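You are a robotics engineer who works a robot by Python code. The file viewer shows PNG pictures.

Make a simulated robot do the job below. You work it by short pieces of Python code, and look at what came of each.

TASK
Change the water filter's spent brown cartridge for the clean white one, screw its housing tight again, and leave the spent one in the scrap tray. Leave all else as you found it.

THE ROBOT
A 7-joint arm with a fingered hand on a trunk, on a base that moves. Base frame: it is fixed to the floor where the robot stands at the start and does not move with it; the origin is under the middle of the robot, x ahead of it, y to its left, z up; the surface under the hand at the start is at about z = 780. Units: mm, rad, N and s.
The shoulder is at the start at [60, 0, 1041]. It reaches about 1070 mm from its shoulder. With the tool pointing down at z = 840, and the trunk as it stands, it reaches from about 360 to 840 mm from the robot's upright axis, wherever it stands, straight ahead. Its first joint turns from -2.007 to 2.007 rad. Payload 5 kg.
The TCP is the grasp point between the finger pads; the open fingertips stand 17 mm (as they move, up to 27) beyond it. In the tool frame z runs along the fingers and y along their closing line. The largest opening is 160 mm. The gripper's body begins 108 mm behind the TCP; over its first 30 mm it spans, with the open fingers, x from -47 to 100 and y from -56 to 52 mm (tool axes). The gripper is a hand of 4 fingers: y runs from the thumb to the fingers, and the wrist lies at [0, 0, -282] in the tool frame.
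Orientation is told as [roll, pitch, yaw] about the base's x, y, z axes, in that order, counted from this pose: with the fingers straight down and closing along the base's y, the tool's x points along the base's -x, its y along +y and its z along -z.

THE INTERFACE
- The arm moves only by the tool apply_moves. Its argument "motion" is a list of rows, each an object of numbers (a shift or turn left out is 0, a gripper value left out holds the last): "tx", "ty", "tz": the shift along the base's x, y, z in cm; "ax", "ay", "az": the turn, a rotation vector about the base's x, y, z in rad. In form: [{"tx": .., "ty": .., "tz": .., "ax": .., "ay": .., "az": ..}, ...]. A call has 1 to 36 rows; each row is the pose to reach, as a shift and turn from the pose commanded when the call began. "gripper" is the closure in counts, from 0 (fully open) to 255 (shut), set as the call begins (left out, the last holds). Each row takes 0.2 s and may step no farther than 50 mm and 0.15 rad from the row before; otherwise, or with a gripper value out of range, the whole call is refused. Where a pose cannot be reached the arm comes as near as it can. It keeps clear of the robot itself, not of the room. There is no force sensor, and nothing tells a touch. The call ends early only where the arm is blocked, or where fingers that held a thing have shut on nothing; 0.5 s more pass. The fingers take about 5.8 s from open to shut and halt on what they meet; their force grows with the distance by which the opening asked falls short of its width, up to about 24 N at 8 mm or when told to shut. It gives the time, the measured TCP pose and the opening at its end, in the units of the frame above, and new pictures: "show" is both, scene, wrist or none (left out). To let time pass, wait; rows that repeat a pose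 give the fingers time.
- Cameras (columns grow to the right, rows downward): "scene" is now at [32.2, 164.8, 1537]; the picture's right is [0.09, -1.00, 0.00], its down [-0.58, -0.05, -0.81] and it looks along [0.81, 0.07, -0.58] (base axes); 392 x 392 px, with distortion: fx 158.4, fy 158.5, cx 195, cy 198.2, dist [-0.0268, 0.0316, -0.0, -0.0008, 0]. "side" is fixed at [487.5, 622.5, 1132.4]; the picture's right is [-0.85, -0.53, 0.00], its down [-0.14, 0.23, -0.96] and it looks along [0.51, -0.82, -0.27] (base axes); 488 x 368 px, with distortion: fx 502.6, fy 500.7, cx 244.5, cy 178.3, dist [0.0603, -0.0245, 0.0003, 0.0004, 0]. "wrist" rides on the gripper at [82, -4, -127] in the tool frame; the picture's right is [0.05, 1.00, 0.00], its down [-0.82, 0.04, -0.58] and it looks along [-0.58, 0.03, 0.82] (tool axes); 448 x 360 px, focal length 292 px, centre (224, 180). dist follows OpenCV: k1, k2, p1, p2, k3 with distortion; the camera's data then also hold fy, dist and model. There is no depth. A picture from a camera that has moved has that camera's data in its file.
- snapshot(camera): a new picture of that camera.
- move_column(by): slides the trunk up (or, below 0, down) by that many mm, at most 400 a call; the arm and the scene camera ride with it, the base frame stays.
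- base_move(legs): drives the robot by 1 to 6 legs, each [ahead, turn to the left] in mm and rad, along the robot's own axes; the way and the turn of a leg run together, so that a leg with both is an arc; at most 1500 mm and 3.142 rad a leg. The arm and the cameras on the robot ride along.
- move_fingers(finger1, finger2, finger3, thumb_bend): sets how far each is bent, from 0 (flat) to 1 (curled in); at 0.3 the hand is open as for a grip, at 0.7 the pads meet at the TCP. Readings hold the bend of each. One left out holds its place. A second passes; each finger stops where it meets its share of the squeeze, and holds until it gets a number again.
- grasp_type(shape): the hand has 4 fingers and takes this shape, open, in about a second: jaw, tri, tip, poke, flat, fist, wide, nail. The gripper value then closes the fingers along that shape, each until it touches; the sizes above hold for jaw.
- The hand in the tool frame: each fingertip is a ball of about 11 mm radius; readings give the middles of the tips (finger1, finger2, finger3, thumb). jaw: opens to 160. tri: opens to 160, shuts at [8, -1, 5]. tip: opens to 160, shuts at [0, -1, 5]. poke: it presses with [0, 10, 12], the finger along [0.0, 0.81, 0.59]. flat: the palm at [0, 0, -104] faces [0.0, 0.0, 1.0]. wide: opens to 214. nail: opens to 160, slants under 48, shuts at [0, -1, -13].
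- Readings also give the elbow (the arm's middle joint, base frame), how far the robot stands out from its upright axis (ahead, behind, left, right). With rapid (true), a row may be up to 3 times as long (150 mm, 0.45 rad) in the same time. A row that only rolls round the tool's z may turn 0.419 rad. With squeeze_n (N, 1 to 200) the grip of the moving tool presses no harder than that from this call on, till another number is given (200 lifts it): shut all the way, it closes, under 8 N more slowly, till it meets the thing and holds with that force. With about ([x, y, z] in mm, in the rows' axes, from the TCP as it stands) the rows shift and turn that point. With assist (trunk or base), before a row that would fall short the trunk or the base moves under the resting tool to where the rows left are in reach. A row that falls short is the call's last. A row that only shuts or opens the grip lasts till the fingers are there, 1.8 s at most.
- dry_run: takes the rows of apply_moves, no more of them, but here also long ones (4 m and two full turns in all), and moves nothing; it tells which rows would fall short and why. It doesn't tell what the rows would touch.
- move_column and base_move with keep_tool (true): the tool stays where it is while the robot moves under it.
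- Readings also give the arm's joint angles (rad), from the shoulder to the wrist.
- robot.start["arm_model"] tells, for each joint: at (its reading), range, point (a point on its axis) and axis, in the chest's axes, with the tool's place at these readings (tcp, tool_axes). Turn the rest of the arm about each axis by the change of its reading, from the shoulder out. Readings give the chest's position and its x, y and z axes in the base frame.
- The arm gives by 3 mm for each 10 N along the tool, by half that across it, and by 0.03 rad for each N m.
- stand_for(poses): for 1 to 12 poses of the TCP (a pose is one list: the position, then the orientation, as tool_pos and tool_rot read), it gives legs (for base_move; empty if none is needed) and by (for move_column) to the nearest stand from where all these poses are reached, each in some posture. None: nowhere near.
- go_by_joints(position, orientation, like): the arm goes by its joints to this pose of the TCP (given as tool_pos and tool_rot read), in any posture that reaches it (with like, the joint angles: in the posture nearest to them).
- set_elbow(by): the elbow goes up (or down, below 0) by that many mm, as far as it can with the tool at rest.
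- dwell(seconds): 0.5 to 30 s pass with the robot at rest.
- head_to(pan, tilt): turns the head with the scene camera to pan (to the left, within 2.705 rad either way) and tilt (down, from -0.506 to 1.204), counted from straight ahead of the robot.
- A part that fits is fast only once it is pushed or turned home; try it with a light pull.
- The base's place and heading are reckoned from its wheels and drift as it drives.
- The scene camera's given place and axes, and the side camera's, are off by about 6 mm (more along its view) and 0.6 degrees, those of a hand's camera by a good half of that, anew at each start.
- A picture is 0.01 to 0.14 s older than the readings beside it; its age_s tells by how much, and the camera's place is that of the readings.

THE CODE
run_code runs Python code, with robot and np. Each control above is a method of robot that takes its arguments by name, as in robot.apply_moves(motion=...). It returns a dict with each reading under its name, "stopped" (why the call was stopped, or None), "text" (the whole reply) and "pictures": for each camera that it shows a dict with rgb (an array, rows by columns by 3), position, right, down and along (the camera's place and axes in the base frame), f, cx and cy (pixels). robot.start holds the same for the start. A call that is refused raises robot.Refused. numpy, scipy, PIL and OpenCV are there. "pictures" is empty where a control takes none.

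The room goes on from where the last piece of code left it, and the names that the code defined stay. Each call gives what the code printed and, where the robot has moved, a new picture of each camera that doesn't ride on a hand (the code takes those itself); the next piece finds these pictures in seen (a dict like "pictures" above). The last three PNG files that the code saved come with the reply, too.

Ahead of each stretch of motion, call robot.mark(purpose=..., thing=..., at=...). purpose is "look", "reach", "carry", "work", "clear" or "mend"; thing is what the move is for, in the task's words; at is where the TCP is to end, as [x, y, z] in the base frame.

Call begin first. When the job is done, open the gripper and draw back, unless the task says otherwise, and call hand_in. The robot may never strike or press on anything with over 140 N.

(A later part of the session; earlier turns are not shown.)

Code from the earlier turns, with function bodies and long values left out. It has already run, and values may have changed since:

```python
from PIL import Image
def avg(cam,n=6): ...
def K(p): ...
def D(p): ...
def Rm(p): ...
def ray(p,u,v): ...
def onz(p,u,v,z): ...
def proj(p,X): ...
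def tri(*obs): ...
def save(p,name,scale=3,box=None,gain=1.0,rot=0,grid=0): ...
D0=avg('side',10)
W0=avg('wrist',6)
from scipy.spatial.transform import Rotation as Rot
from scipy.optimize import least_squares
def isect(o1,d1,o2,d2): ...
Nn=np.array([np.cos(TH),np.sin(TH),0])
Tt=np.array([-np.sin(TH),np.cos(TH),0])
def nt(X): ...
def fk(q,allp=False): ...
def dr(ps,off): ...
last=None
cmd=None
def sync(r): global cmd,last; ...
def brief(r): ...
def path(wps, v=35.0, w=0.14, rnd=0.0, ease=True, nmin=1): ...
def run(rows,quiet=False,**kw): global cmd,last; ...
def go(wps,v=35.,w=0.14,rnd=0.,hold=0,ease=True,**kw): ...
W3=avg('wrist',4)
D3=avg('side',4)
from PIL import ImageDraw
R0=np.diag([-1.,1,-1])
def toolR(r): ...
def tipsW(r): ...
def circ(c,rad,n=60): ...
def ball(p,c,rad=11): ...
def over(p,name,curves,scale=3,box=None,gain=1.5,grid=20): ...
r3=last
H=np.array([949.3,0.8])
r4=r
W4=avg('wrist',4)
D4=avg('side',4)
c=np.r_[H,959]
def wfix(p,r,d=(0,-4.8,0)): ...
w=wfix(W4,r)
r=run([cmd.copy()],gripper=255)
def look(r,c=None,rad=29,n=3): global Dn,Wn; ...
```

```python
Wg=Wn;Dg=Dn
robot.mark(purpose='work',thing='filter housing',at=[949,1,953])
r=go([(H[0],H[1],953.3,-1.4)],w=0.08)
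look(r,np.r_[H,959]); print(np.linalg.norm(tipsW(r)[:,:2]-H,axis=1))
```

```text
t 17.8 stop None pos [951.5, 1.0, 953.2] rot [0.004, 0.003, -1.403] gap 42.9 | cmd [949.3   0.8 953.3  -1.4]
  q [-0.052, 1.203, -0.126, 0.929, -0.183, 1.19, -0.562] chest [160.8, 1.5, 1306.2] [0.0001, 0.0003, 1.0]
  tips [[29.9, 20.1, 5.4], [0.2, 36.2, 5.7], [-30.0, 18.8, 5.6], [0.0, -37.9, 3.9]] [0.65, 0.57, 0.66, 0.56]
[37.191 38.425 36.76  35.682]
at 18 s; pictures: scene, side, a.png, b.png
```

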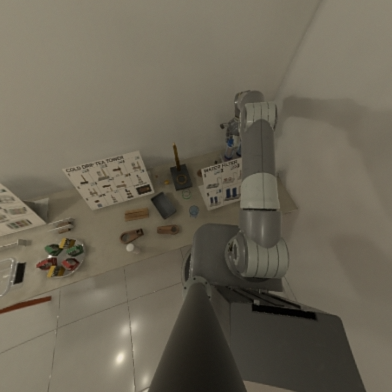

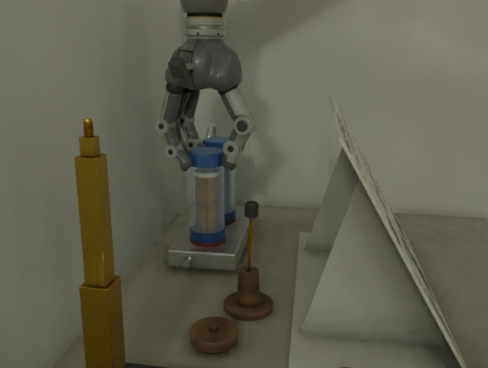

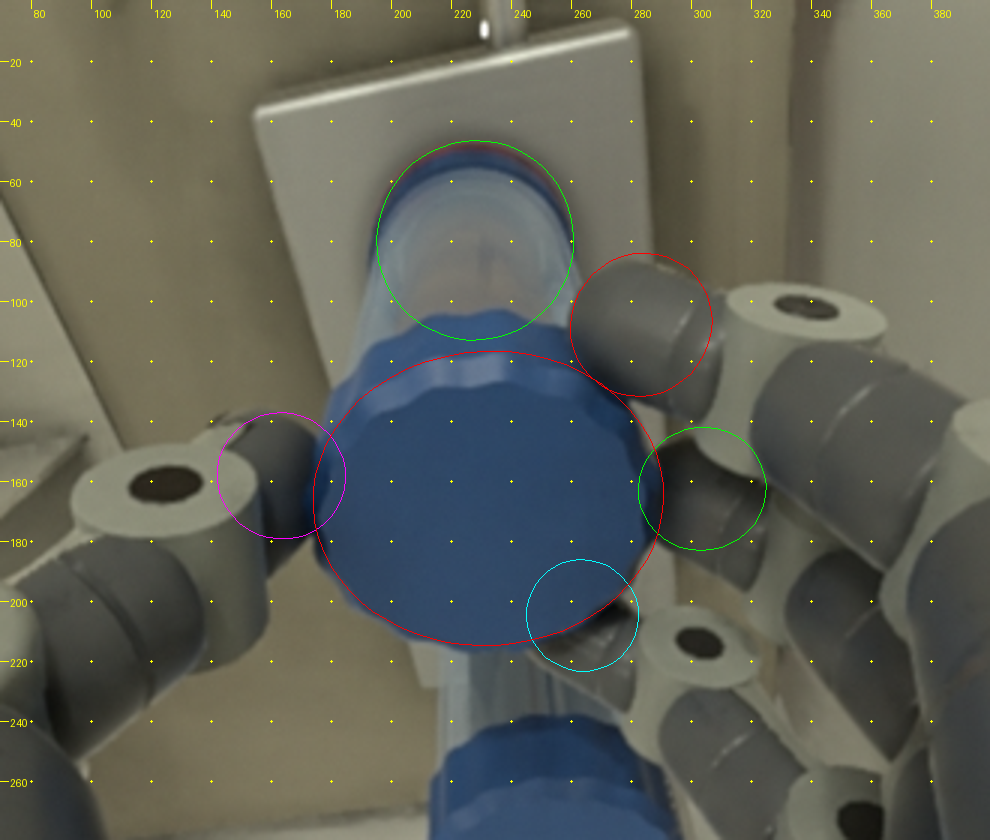

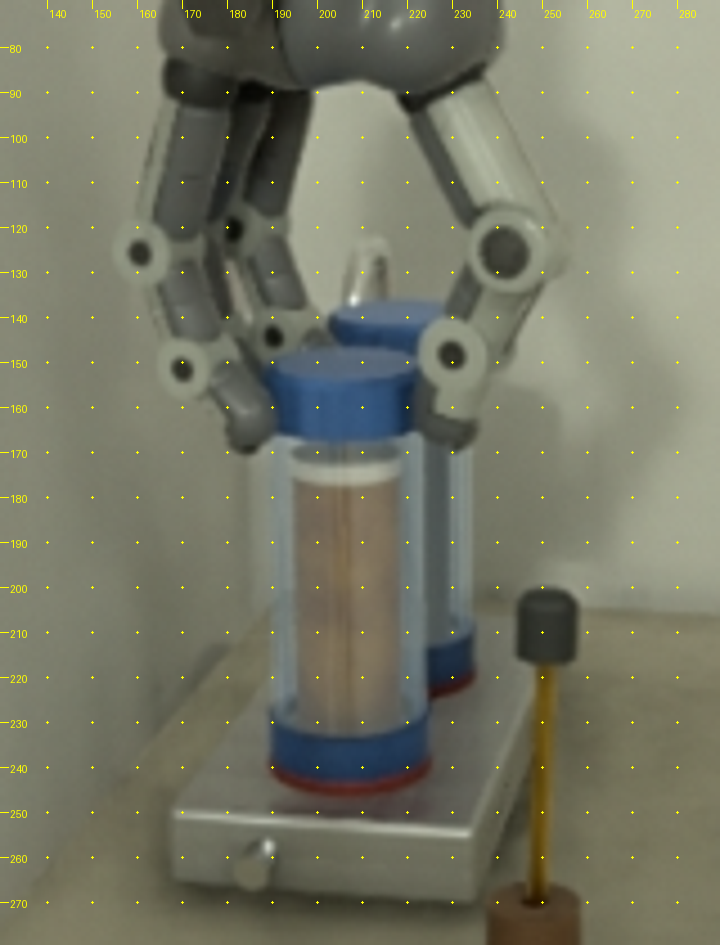

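```python
r=go([(H[0],H[1],955,0.9)],w=0.14)
look(r,np.r_[H,959]); print(np.linalg.norm(tipsW(r)[:,:2]-H,axis=1))
def prof(p,u0=201,u1=213,v0=222,v1=252):
    a=np.asarray(p['rgb'],float)[v0:v1,u0:u1].mean(1); return a
def collar(p,v0=215,v1=240):
    a=prof(p,v0=v0,v1=v1); g=-np.diff(a[:,0]); i=np.argmax(g); k=np.arange(max(i-2,0),min(i+3,len(g))); w=np.clip(g[k],0,None)
    return v0+.5+(k*w).sum()/w.sum()
print(collar(D0),collar(Dg),collar(Dn), 'mm/px',10/(proj(D0,[949,1,820])-proj(D0,[949,1,830]))[0,1])
```

```text
t 22.0 stop None pos [949.5, 2.2, 954.5] rot [0.01, 0.003, 0.905] gap 41.9 | cmd [949.3   0.8 955.    0.9]
  q [0.127, 1.223, 0.283, 0.909, -0.644, 1.237, -2.688] chest [160.9, 1.7, 1306.1] [0.0003, 0.0004, 1.0]
  tips [[29.0, 22.2, 6.7], [0.7, 37.2, 6.2], [-30.0, 18.8, 5.6], [0.0, -37.9, 3.9]] [0.64, 0.57, 0.66, 0.57]
[36.06  37.971 36.833 37.171]
233.21479839560902 233.1748732802317 232.44625176803396 mm/px 1.7608607751056897
at 22 s; pictures: scene, side, a.png, b.png
```

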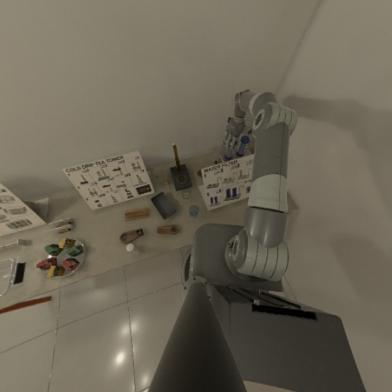

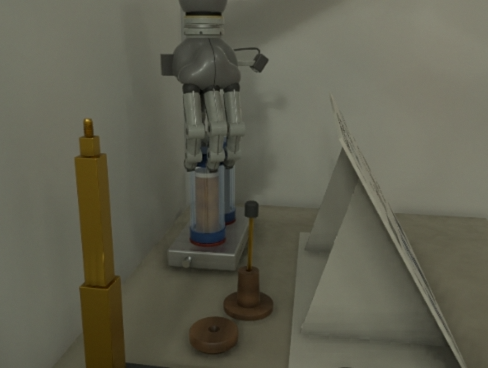

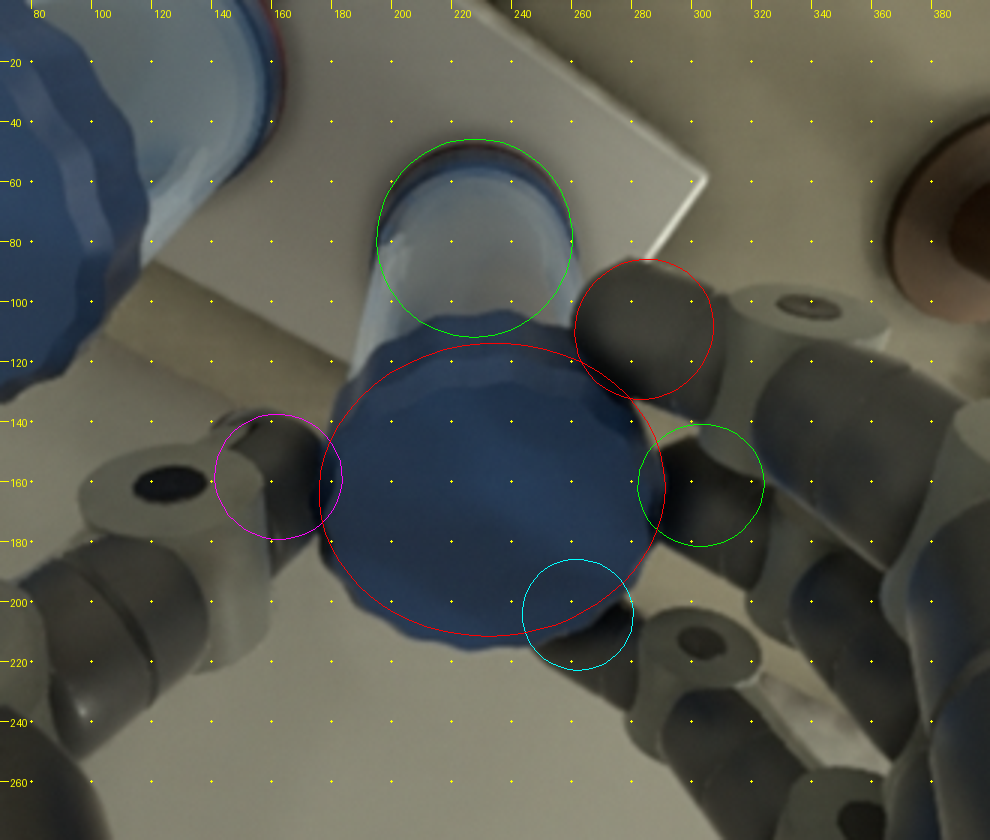

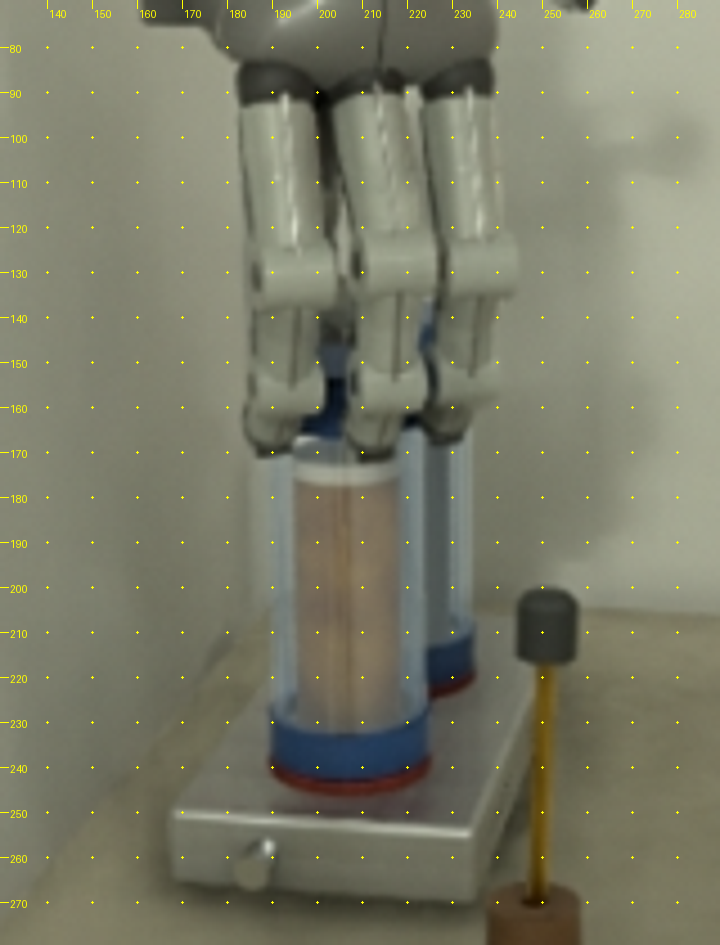

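```python
print('cap2',onz(wfix(W3,r3),244,197,959))
print(robot.dry_run(motion=[dict(tz=2.7,az=-0.3),dict(tz=2.7,az=-2.5),dict(tz=2.7,az=-5.2),dict(tz=0,az=-5.5)])['text'])
def rolls(p0,yaw1,w=0.36):
    n=int(np.ceil(abs(yaw1-p0[3])/w+0.6)); st=np.ones(n); st[0]=st[-1]=.7
    return [np.r_[p0[:3],p0[3]+(yaw1-p0[3])*s] for s in np.cumsum(st)/st.sum()]
def rewind(yaw1,z1,zup=983):
    s=np.sign(yaw1-cmd[3]); z0=cmd[2]; y0=cmd[3]
    rows=[cmd.copy(),np.r_[H,z0+(zup-z0)*.15,y0+s*.04],np.r_[H,z0+(zup-z0)*.6,y0+s*.14],np.r_[H,zup,y0+s*.28]]
    rows+=rolls(rows[-1],yaw1-s*.28)
    rows+=[np.r_[H,z1+(zup-z1)*.6,yaw1-s*.14],np.r_[H,z1+(zup-z1)*.15,yaw1-s*.04],np.r_[H,z1,yaw1]]
    return rows[1:]
robot.mark(purpose='work',thing='filter housing',at=[949,1,954])
r=run([cmd.copy()],gripper=135)
```

```text
cap2 [986.547 -86.635 959.   ]
every row is in reach
fingertips at the last pose, as now bent (base frame): [[932.0, -32.0, 949.0], [914.0, -4.0, 950.0], [928.0, 28.0, 950.0], [989.0, 5.0, 952.0]]
t 23.5 stop None pos [951.9, 0.3, 957.8] rot [0.004, 0.003, 0.901] gap 76.5 | cmd [949.3   0.8 955.    0.9]
  q [0.127, 1.218, 0.281, 0.913, -0.644, 1.232, -2.683] chest [160.7, 1.2, 1306.1] [0.0001, 0.0, 1.0]
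  tips [[29.5, 48.7, 5.7], [-0.3, 49.3, 6.0], [-29.4, 48.7, 6.1], [-0.5, -51.2, 3.6]] [0.51, 0.51, 0.51, 0.51]
at 23 s; pictures: scene, side
```

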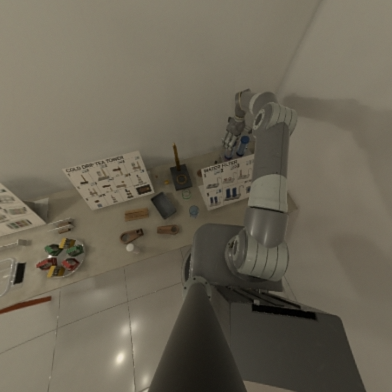

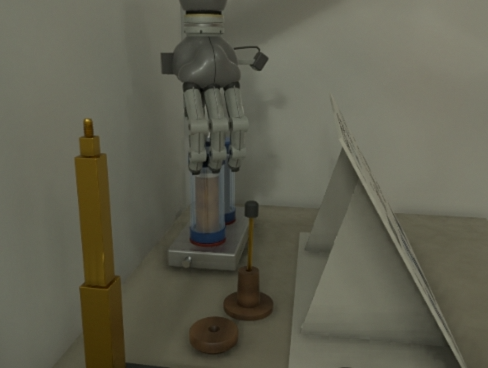

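```python
w3=wfix(W3,r3)
def NT(n,t,z): return n*Nn+t*Tt+np.array([0,0,z])
print(nt(H))
cs=[[NT(n,-670,z) for z in (700,800,900,1000,1100)] for n in (975,985,995,1005)]
over(w3,'a.png',cs,6,(260,190,380,360),gain=1.7)
a=np.asarray(W3['rgb'],float)[190:360,260:380]; a=np.clip((a-95)*5,0,255)
Image.fromarray(a.astype(np.uint8)).resize((720,1020),Image.BICUBIC).save('b.png')
print([nt(onz(w3,u,v,780)) for u,v in [(319,2),(302,215),(200,222)]])
```

```text
[ 874.675 -368.938]
[array([ 978.216, -323.449]), array([ 983.23, -657.46]), array([ 795.634, -659.974])]
at 23 s; pictures: a.png, b.png
```

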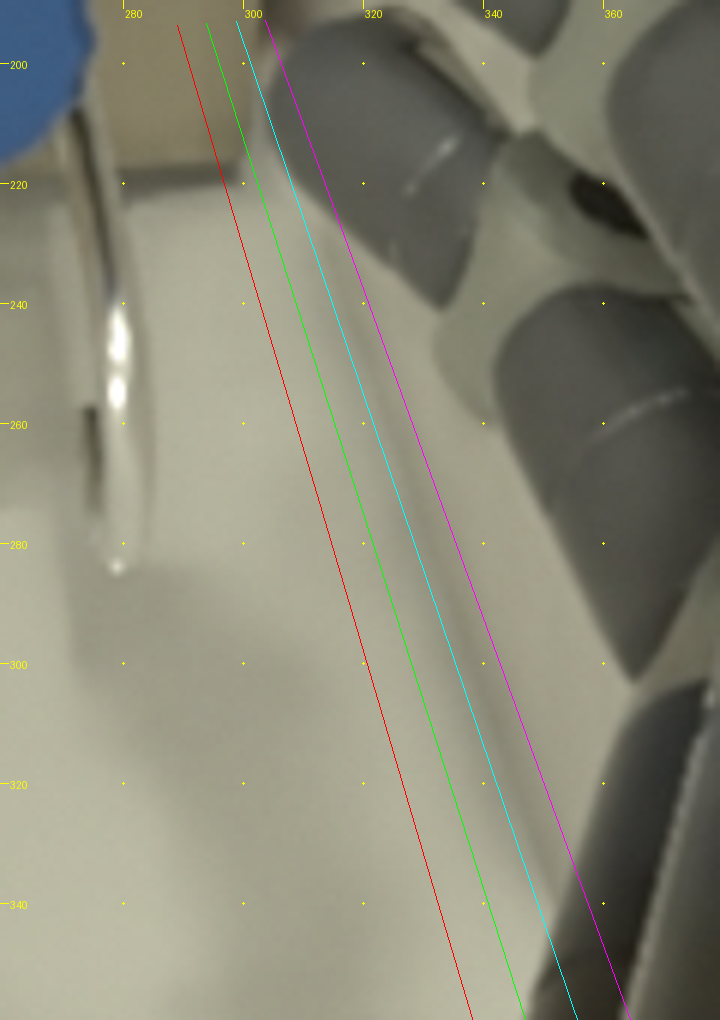

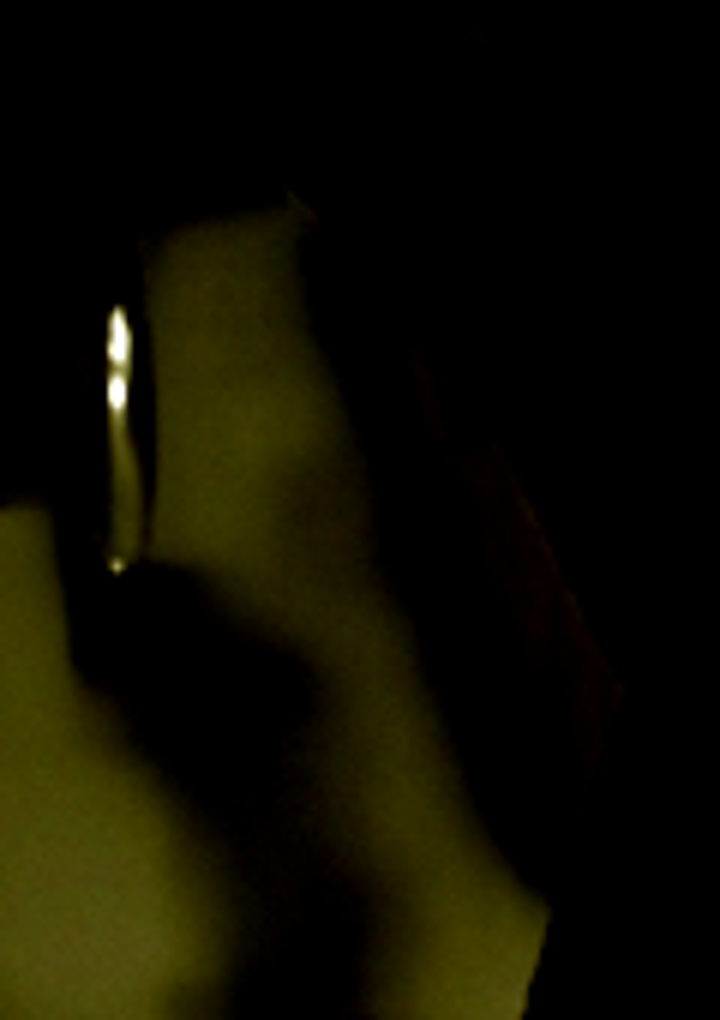

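```python
r=run(rewind(-4.5,954.0))
look(r,np.r_[H,960]); print(collar(Dn))
```

```text
t 28.1 stop None pos [951.2, 0.8, 954.5] rot [0.003, 0.001, 1.788] gap 76.1 | cmd [949.3   0.8 954.   -4.5]
  q [-0.302, 1.319, -0.742, 0.913, 0.417, 1.354, 2.222] chest [160.8, 1.4, 1305.8] [0.0002, 0.0002, 1.0]
  tips [[29.5, 48.7, 5.7], [-0.3, 49.3, 6.0], [-29.4, 48.7, 6.1], [-0.5, -51.2, 3.6]] [0.51, 0.51, 0.51, 0.51]
232.5106030483764
at 28 s; pictures: scene, side, a.png, b.png
```

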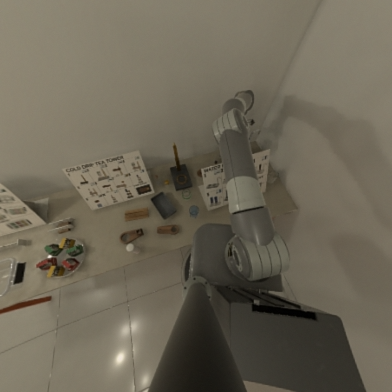

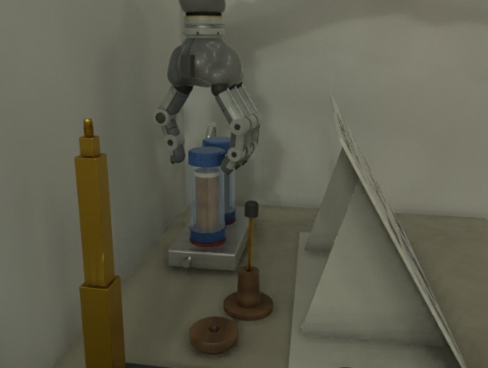

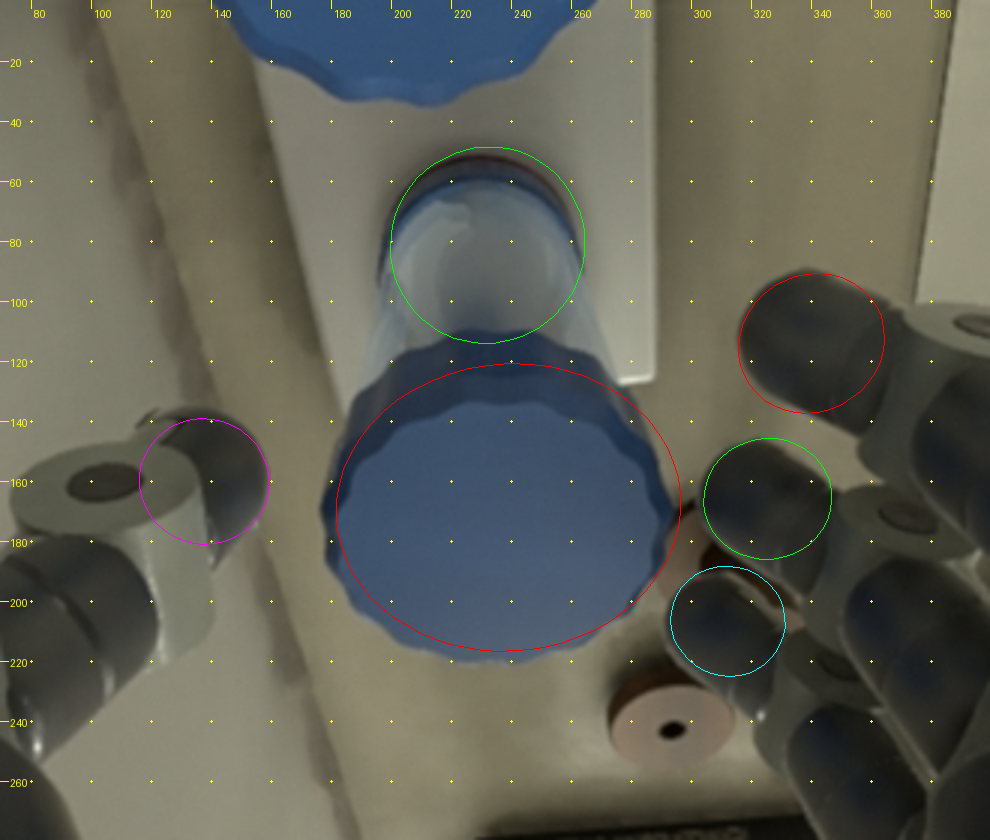

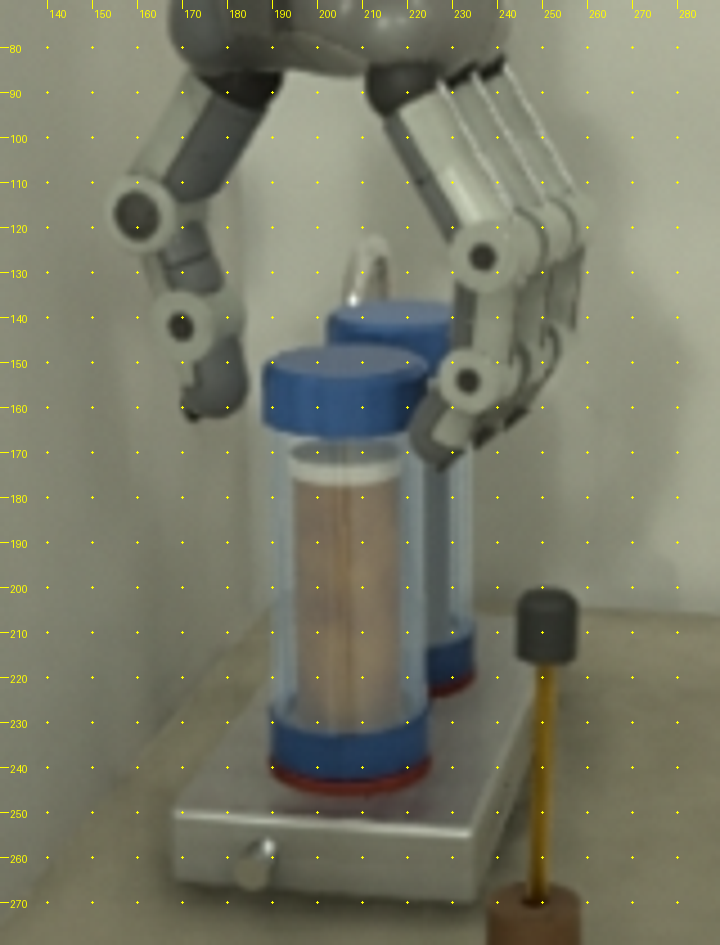

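```python
r=run([cmd.copy()],gripper=255)
Wg=wfix(avg('wrist',2),r)
r=go([(H[0],H[1],958.2,0.85)],w=0.2,rapid=True)
look(r,np.r_[H,963]); print((233.2-collar(Dn))*1.76)
```

```text
t 30.8 stop None pos [951.3, 0.8, 954.2] rot [0.004, 0.001, 1.79] gap 43.2 | cmd [949.3   0.8 954.   -4.5]
  q [-0.302, 1.319, -0.742, 0.911, 0.415, 1.356, 2.218] chest [161.0, 1.3, 1305.8] [0.0003, 0.0001, 1.0]
  tips [[29.5, 19.4, 5.6], [-0.9, 37.4, 6.5], [-30.2, 26.0, 6.2], [0.1, -37.2, 3.9]] [0.66, 0.56, 0.63, 0.58]
t 37.0 stop None pos [950.3, 0.7, 957.4] rot [0.005, 0.003, 0.857] gap 43.2 | cmd [949.3    0.8  958.2    0.85]
  q [0.127, 1.211, 0.276, 0.923, -0.637, 1.227, -2.635] chest [161.0, -1.0, 1305.2] [0.0006, -0.0001, 1.0]
  tips [[30.6, 18.9, 6.0], [-0.9, 37.4, 6.5], [-29.4, 24.8, 5.9], [0.1, -37.2, 3.9]] [0.66, 0.56, 0.63, 0.57]
4.35021966977743
at 37 s; pictures: scene, side, a.png, b.png
```

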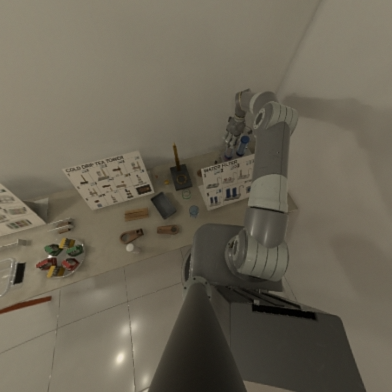

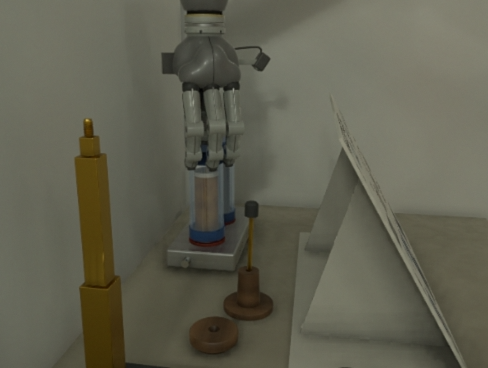

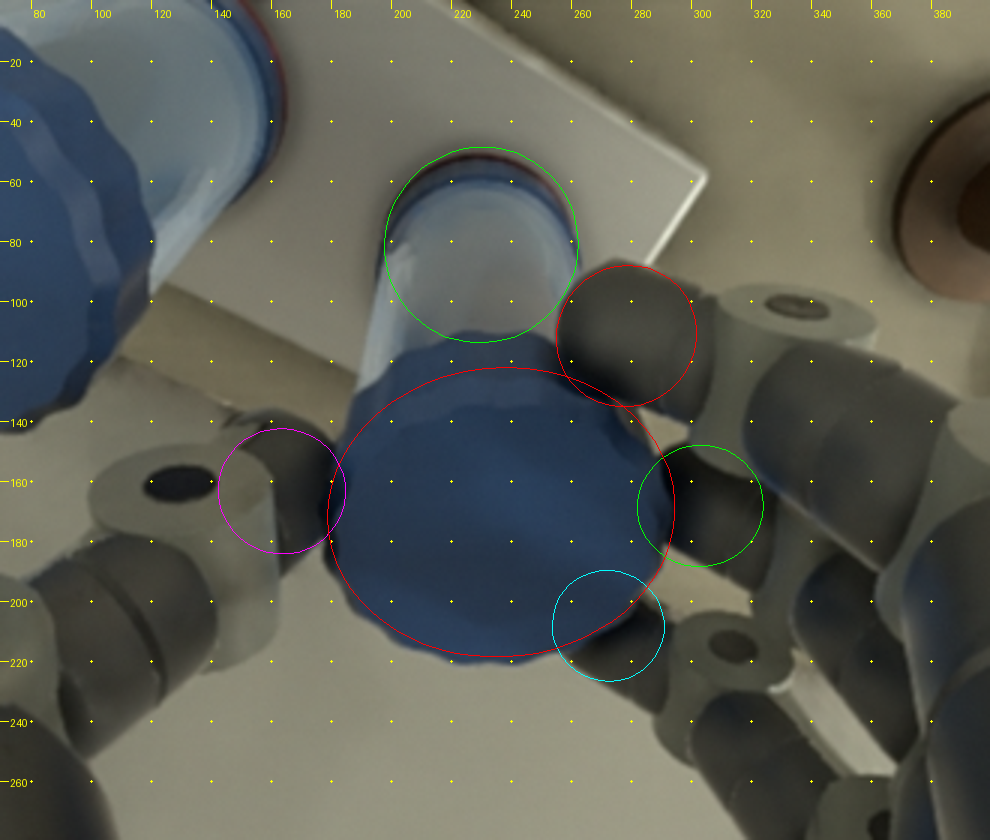

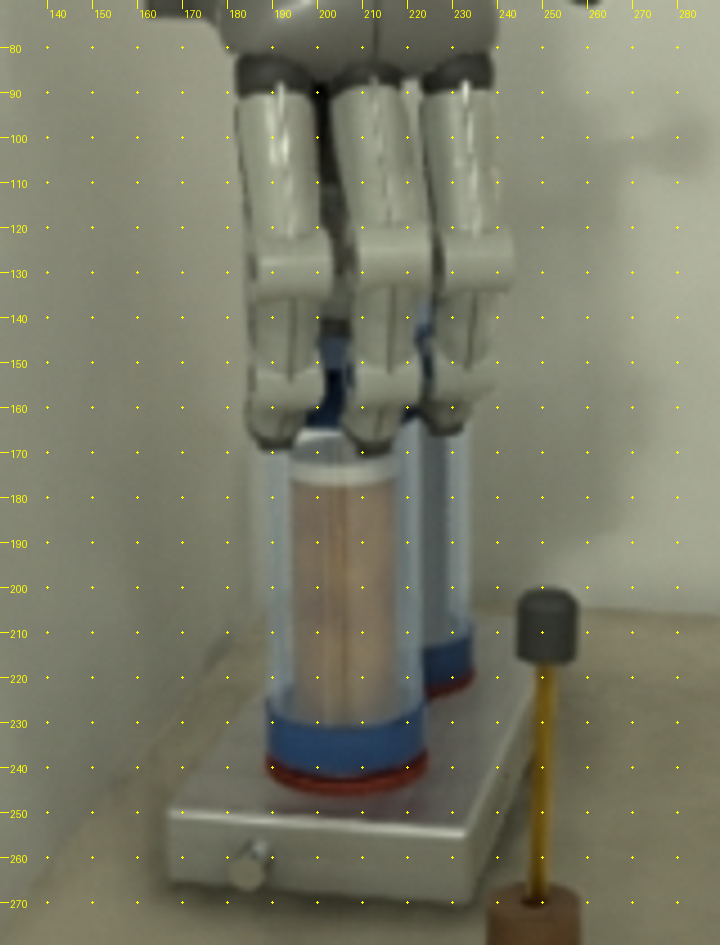

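```python
print(r['text'])
from scipy.ndimage import map_coordinates
def reg(pa,pb,box,x0=(0,0)):
    A=np.asarray(pa['rgb'],float);B=np.asarray(pb['rgb'],float)
    vv,uu=np.mgrid[box[1]:box[3],box[0]:box[2]]
    a=A[vv,uu]
    def f(x):
        b=np.stack([map_coordinates(B[...,k],[vv+x[1],uu+x[0]],order=1) for k in range(3)],-1)
        return ((b-b.mean())/b.std()-(a-a.mean())/a.std()).ravel()
    s=least_squares(f,np.array(x0,float)+.1,diff_step=None); return s.x
for n,b in dict(baseL=(164,246,195,270),baseR=(220,248,236,272),collar=(187,226,227,238),h2=(228,200,240,228),plunger=(240,196,262,222)).items():
    print(n,reg(D0,Dn,b))
save(Dn,'a.png',12,(160,205,250,280),1.6,grid=10);save(D0,'b.png',12,(160,205,250,280),1.6,grid=10)
```

```text
time: 37.0
tool_pos: [950.3, 0.7, 957.4]
tool_rot: [0.005, 0.003, 0.857]
finger_gap: 43.2
shape: jaw
bend: [0.66, 0.56, 0.63, 0.57]
fingertips: [[30.6, 18.9, 6.0], [-0.9, 37.4, 6.5], [-29.4, 24.8, 5.9], [0.1, -37.2, 3.9]]
joint angles: [0.127, 1.211, 0.276, 0.923, -0.637, 1.227, -2.635]
elbow: [594.0, -34.3, 1408.3]
joints allow a turn about the tool's z of: [6.283, -0.349]
trunk travel left (down, up): [-915.0, 75.0]
robot x, y, heading: [161.4, 1.2, 0.007]
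stands out: [866.0, 302.0, 345.0, 345.0]
chest position: [161.0, -1.0, 1305.2]
chest axes: [[1.0, 0.0032, -0.0006], [-0.0032, 1.0, 0.0001], [0.0006, -0.0001, 1.0]]
head pan, tilt: [0.089, 1.148]
baseL [-1.365 -0.043]
baseR [-1.185  0.113]
collar [-0.795 -2.189]
h2 [-0.357  0.079]
plunger [ 0.007 -0.061]
at 37 s; pictures: a.png, b.png
```

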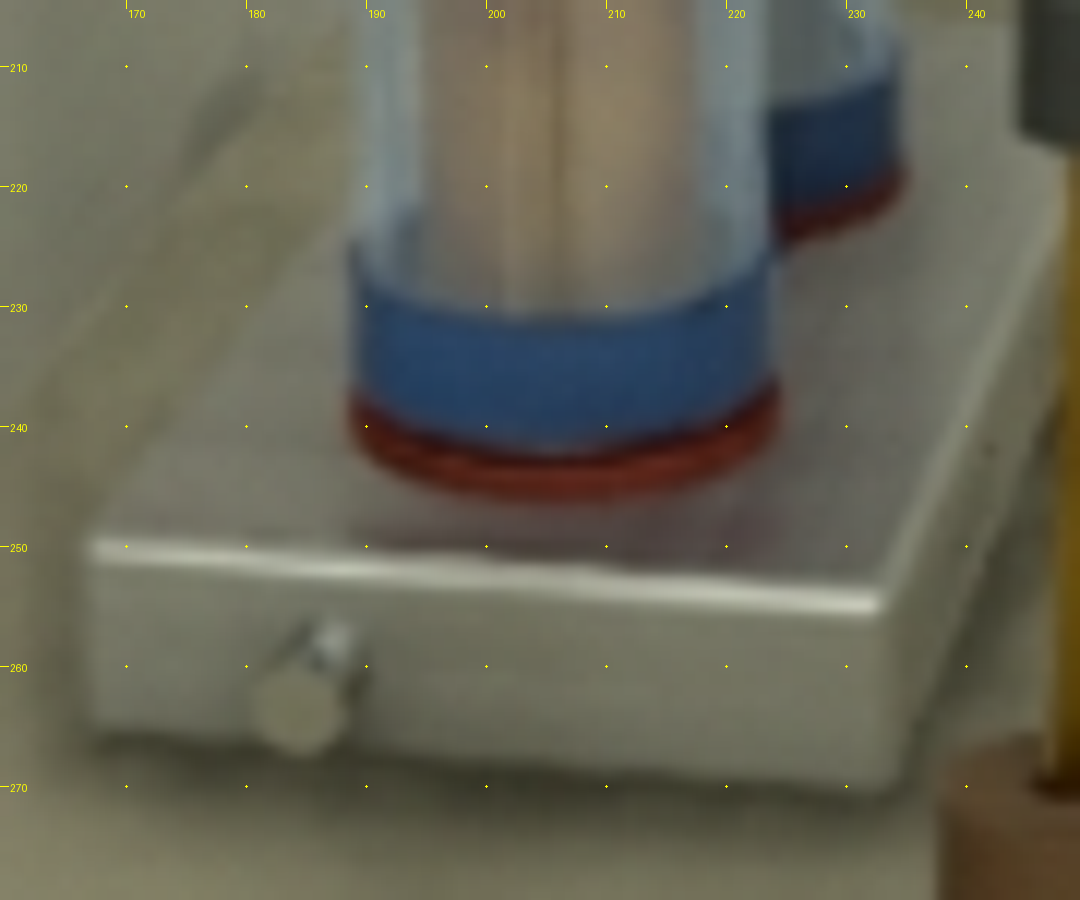

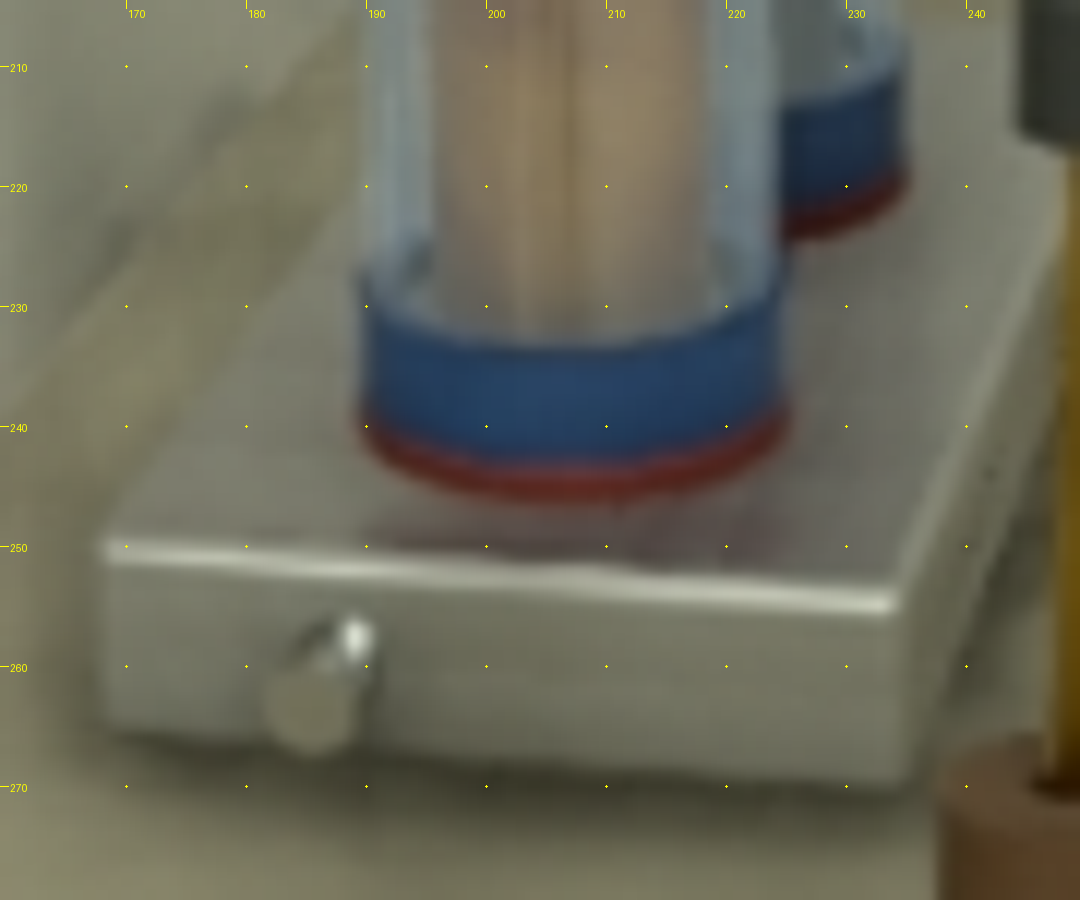

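```python
Dp=Dn
r=run([cmd+[0,0,1,0],cmd+[0,0,2,0]])
Dn=avg('side',4)
BX=dict(baseL=(164,246,195,270),baseR=(220,248,236,272),collar=(187,222,227,236),h2=(228,200,240,228),cart=(192,172,220,182))
for n,b in BX.items(): print(n,reg(Dp,Dn,b))
print((233.2-collar(Dn))*1.76)
```

```text
t 37.6 stop None pos [950.5, 0.6, 957.6] rot [0.007, 0.003, 0.855] gap 42.5 | cmd [949.3    0.8  960.2    0.85]
  q [0.126, 1.215, 0.276, 0.916, -0.637, 1.234, -2.639] chest [161.1, -0.9, 1305.2] [0.0006, -0.0001, 1.0]
  tips [[30.6, 18.9, 6.0], [-0.9, 37.4, 6.5], [-29.4, 24.8, 5.9], [0.1, -37.2, 3.9]] [0.66, 0.56, 0.63, 0.57]
baseL [0.016 0.009]
baseR [0.005 0.001]
collar [ 0.016 -0.077]
h2 [ 0.006 -0.034]
cart [0.009 0.013]
4.450058690744913
at 38 s; pictures: scene, side
```

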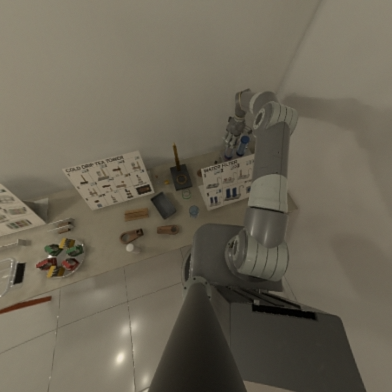

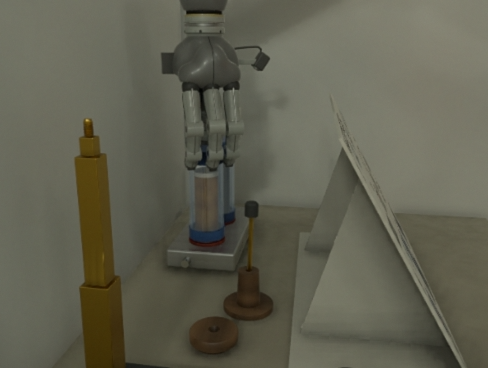

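```python
H=np.array([950.2,2.8])
r=run([cmd+[0,0,-2,0]],gripper=135)
if r['finger_gap']<70: r=run([cmd.copy()]*3)
r=run(rewind(-4.5,957.0))
look(r,np.r_[H,963]); print((233.2-collar(Dn))*1.76)
def capfit(p,r,ztop,rad=28.8,show=False):
    # cap's far outline -> centre, in base and tool axes
    a=np.asarray(p['rgb'],float); s=(a[...,2]-a[...,0])/(a.sum(2)+1)
    c0=proj(p,np.r_[r['tool_pos'][:2],ztop])[0]; pts=[]
    for th in np.linspace(0.05,np.pi-0.05,60):
        t=np.arange(25,80,.25); u=c0[0]+t*np.cos(th); v=c0[1]+t*np.sin(th)
        x=map_coordinates(s,[v,u],order=1); k=np.where(x<0.06)[0]
        if len(k): pts.append(onz(p,u[k[0]],v[k[0]],ztop-1.0)[:2])
    pts=np.array(pts)
    f=least_squares(lambda x:np.linalg.norm(pts-x[:2],axis=1)-x[2],np.r_[r['tool_pos'][:2],rad],loss='soft_l1',f_scale=.5)
    g=least_squares(lambda x:np.linalg.norm(pts-x[:2],axis=1)-rad,np.r_[r['tool_pos'][:2]],loss='soft_l1',f_scale=.5)
    # the TCP as the picture's own pose has it
    Rt=toolR(r); tcp=p['position']-Rt@CAM
    print('cap',g.x,'free fit',f.x,'offset from TCP',g.x-tcp[:2],'tool',(np.r_[g.x-tcp[:2],0]@Rt)[:2],'tcp',tcp)
    return g.x-tcp[:2]
print([(p['position']-q['tool_pos'])@toolR(q) for p,q in [(W0,robot.start),(W3,r3),(W4,r4)]],(Wn['position']-r['tool_pos'])@toolR(r))
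CAM=np.array([82,-4-4.8,-127.])
capfit(wfix(W4,r4),r4,959);capfit(Wn,r,963)
```

```text
t 38.3 stop None pos [950.6, 0.1, 958.6] rot [0.001, 0.0, 0.856] gap 46.8 | cmd [949.3    0.8  958.2    0.85]
  q [0.127, 1.211, 0.276, 0.92, -0.637, 1.229, -2.635] chest [160.4, -0.1, 1305.3] [0.0001, -0.0001, 1.0]
  tips [[30.0, 21.6, 6.7], [0.4, 42.1, 5.9], [-30.3, 28.7, 6.3], [-0.1, -40.0, 2.9]] [0.64, 0.55, 0.61, 0.56]
t 39.4 stop None pos [950.8, 0.6, 958.6] rot [0.003, 0.003, 0.852] gap 75.1 | cmd [949.3    0.8  958.2    0.85]
  q [0.126, 1.211, 0.276, 0.916, -0.637, 1.232, -2.637] chest [160.5, 0.1, 1305.1] [0.0001, 0.0, 1.0]
  tips [[30.1, 48.1, 6.9], [-0.1, 49.1, 7.4], [-29.9, 48.1, 6.6], [0.3, -49.8, 4.1]] [0.51, 0.51, 0.51, 0.51]
t 43.7 stop None pos [952.6, 2.4, 959.0] rot [-0.006, -0.001, 1.785] gap 75.1 | cmd [950.2   2.8 957.   -4.5]
  q [-0.309, 1.311, -0.747, 0.925, 0.428, 1.351, 2.218] chest [160.3, 0.1, 1305.6] [0.0, 0.0001, 1.0]
  tips [[30.1, 48.1, 6.9], [-0.1, 49.1, 7.4], [-29.9, 48.1, 6.6], [0.3, -49.8, 4.1]] [0.51, 0.51, 0.51, 0.51]
4.2919116347569615
[array([  82.2  ,   -5.729, -128.594]), array([  81.192,   -3.681, -128.319]), array([  81.66 ,   -4.227, -127.025])] [  82.466   -8.883 -127.26 ]
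cap [948.876  -0.523] free fit [950.435   2.211  31.491] offset from TCP [-0.899 -1.974] tool [-2.159 -0.215] tcp [949.776   1.451 954.825]
cap [951.245   4.388] free fit [951.391   3.759  29.326] offset from TCP [-1.533  2.426] tool [-2.696  0.982] tcp [952.778   1.962 959.26 ]
at 44 s; pictures: scene, side, a.png, b.png
```

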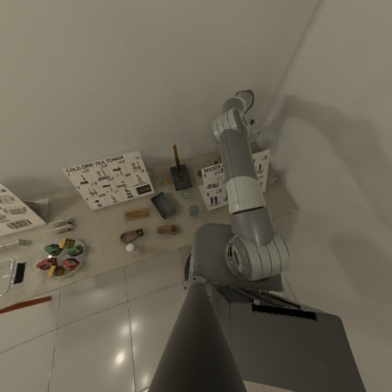

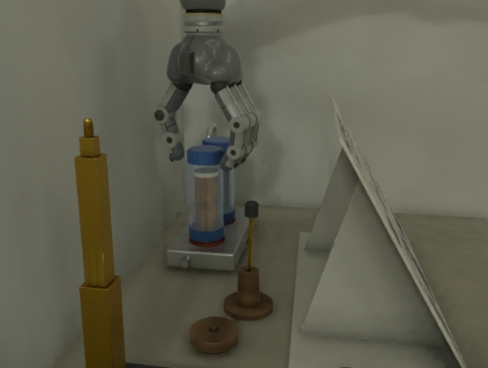

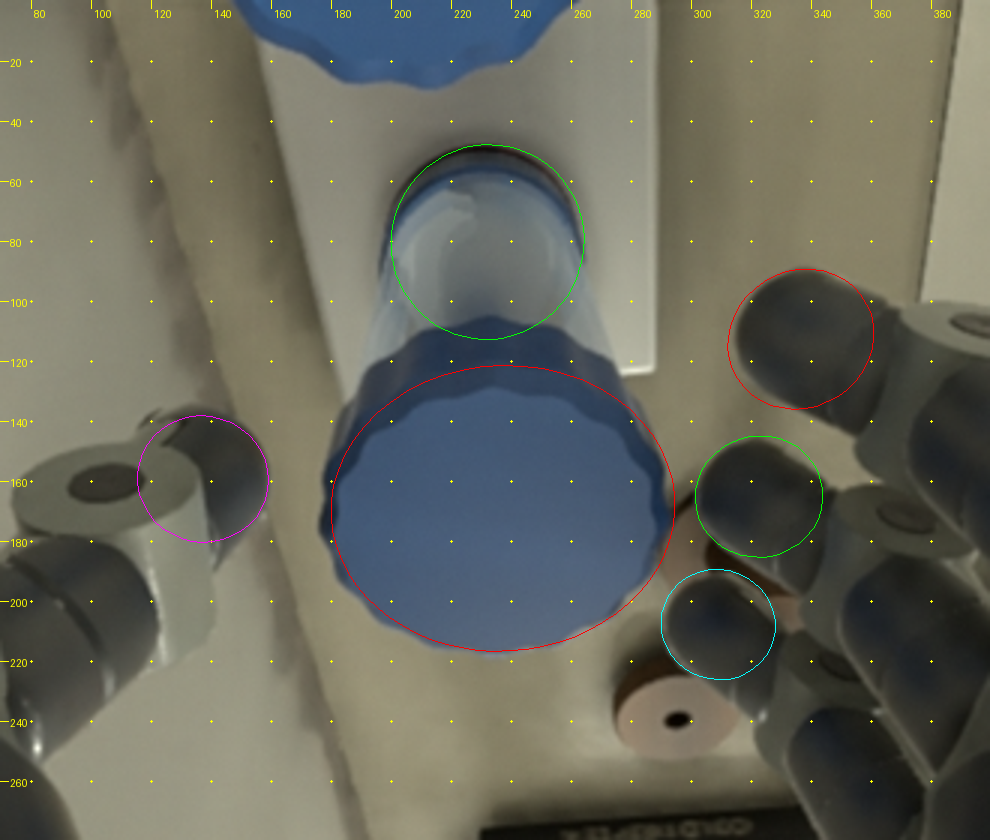

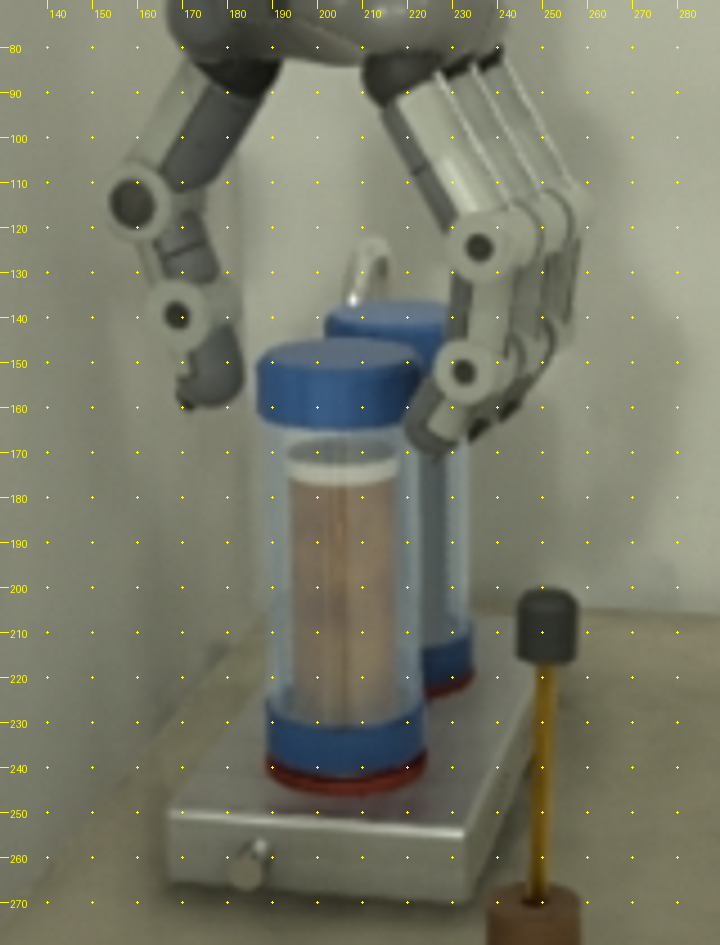

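```python
r=run([cmd.copy()],gripper=255)
Wg=wfix(avg('wrist',2),r); Dp=avg('side',3)
H=np.array([949.9,3.0])
r=go([(H[0],H[1],961.5,0.4)],w=0.147)
look(r,np.r_[H,967]); print((233.2-collar(Dn))*1.76)
for n,b in BX.items(): print(n,reg(Dp,Dn,b))
```

```text
t 47.0 stop None pos [951.0, 0.1, 959.6] rot [0.001, 0.003, 1.786] gap 40.4 | cmd [950.2   2.8 957.   -4.5]
  q [-0.309, 1.312, -0.749, 0.923, 0.422, 1.354, 2.22] chest [160.3, -0.3, 1305.6] [0.0, -0.0003, 1.0]
  tips [[29.6, 15.9, 8.7], [-0.6, 36.9, 5.5], [-30.1, 24.6, 6.1], [0.2, -38.6, 4.0]] [0.67, 0.57, 0.63, 0.57]
t 54.5 stop None pos [949.3, 2.1, 962.2] rot [0.008, 0.009, 0.404] gap 39.7 | cmd [949.9   3.  961.5   0.4]
  q [0.098, 1.206, 0.216, 0.913, -0.571, 1.239, -2.215] chest [160.4, -0.1, 1305.6] [0.0001, -0.0001, 1.0]
  tips [[29.6, 15.9, 8.7], [-0.6, 36.9, 5.5], [-30.1, 24.6, 6.1], [-0.1, -39.3, 3.6]] [0.67, 0.57, 0.64, 0.57]
6.64480487804879
baseL [-0.095 -0.053]
baseR [ 0.043 -0.175]
collar [-0.177 -1.391]
h2 [-0.012 -0.19 ]
cart [ 0.022 -0.139]
at 54 s; pictures: scene, side, a.png, b.png
```

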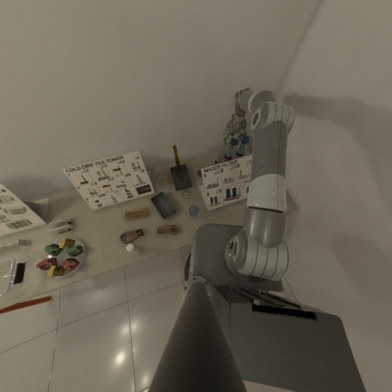

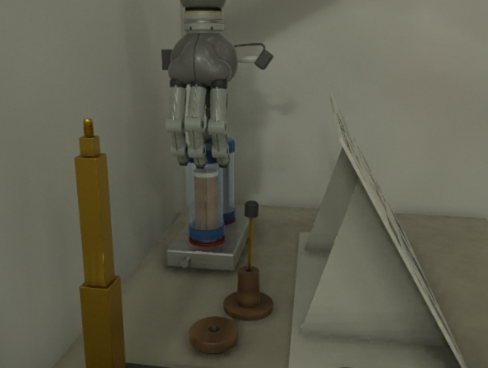

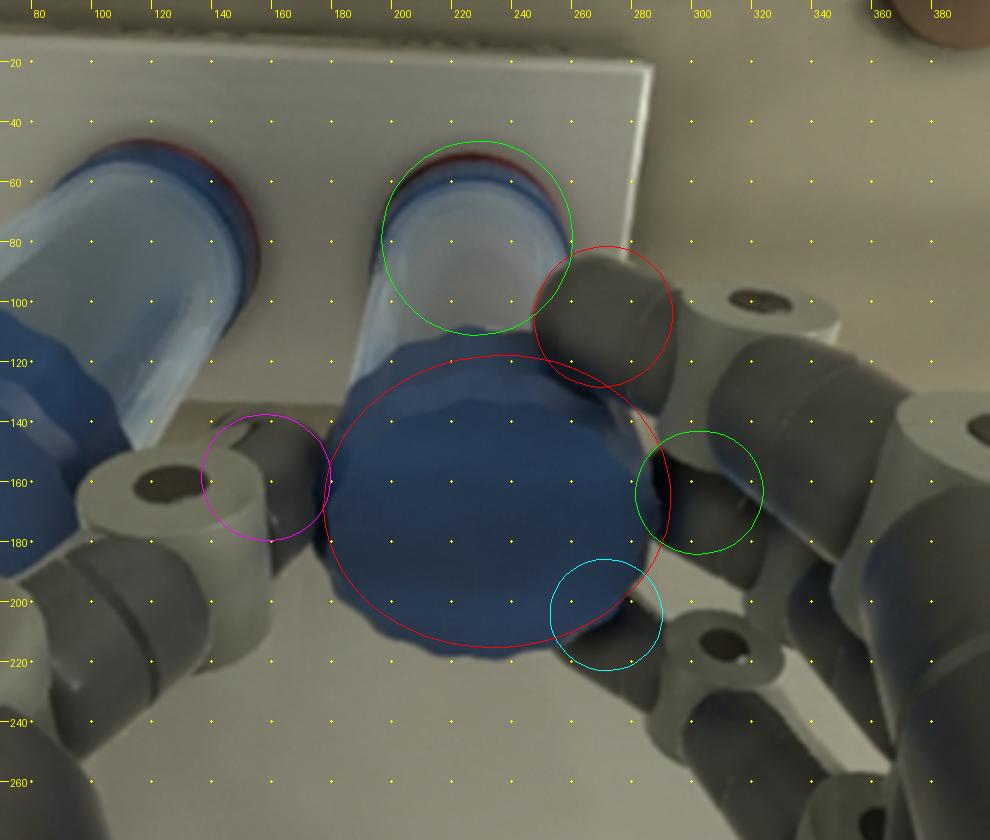

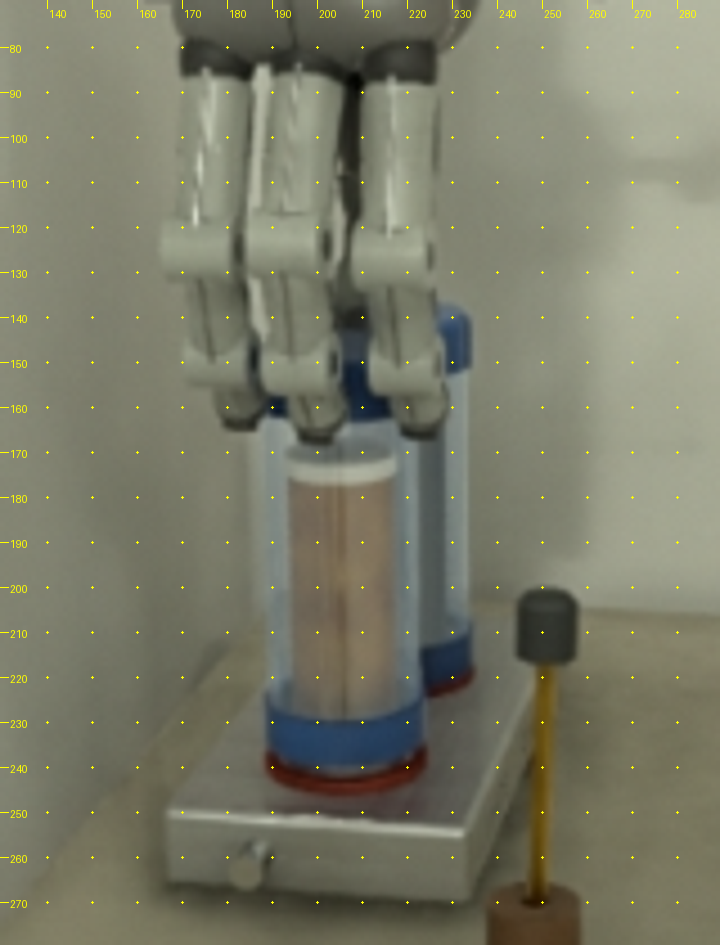

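```python
Dp=Dn
r=go([(H[0],H[1],962.0,1.1)],w=0.14)
Dn=avg('side',3); print((233.2-collar(Dn))*1.76)
for n,b in BX.items(): print(n,reg(Dp,Dn,b))
```

```text
t 56.1 stop None pos [948.7, 1.5, 961.2] rot [0.003, 0.006, 1.1] gap 39.8 | cmd [949.9   3.  962.    1.1]
  q [0.145, 1.21, 0.321, 0.93, -0.695, 1.236, -2.857] chest [160.4, -0.3, 1305.6] [0.0001, -0.0003, 1.0]
  tips [[29.6, 15.9, 8.7], [-0.9, 35.8, 5.9], [-30.1, 24.6, 6.1], [-0.1, -39.3, 3.6]] [0.67, 0.57, 0.64, 0.57]
6.8147405247813095
baseL [0.24 0.07]
baseR [-0.142  0.164]
collar [ 0.111 -0.093]
h2 [0.008 0.16 ]
cart [0.374 0.097]
at 56 s; pictures: scene, side
```

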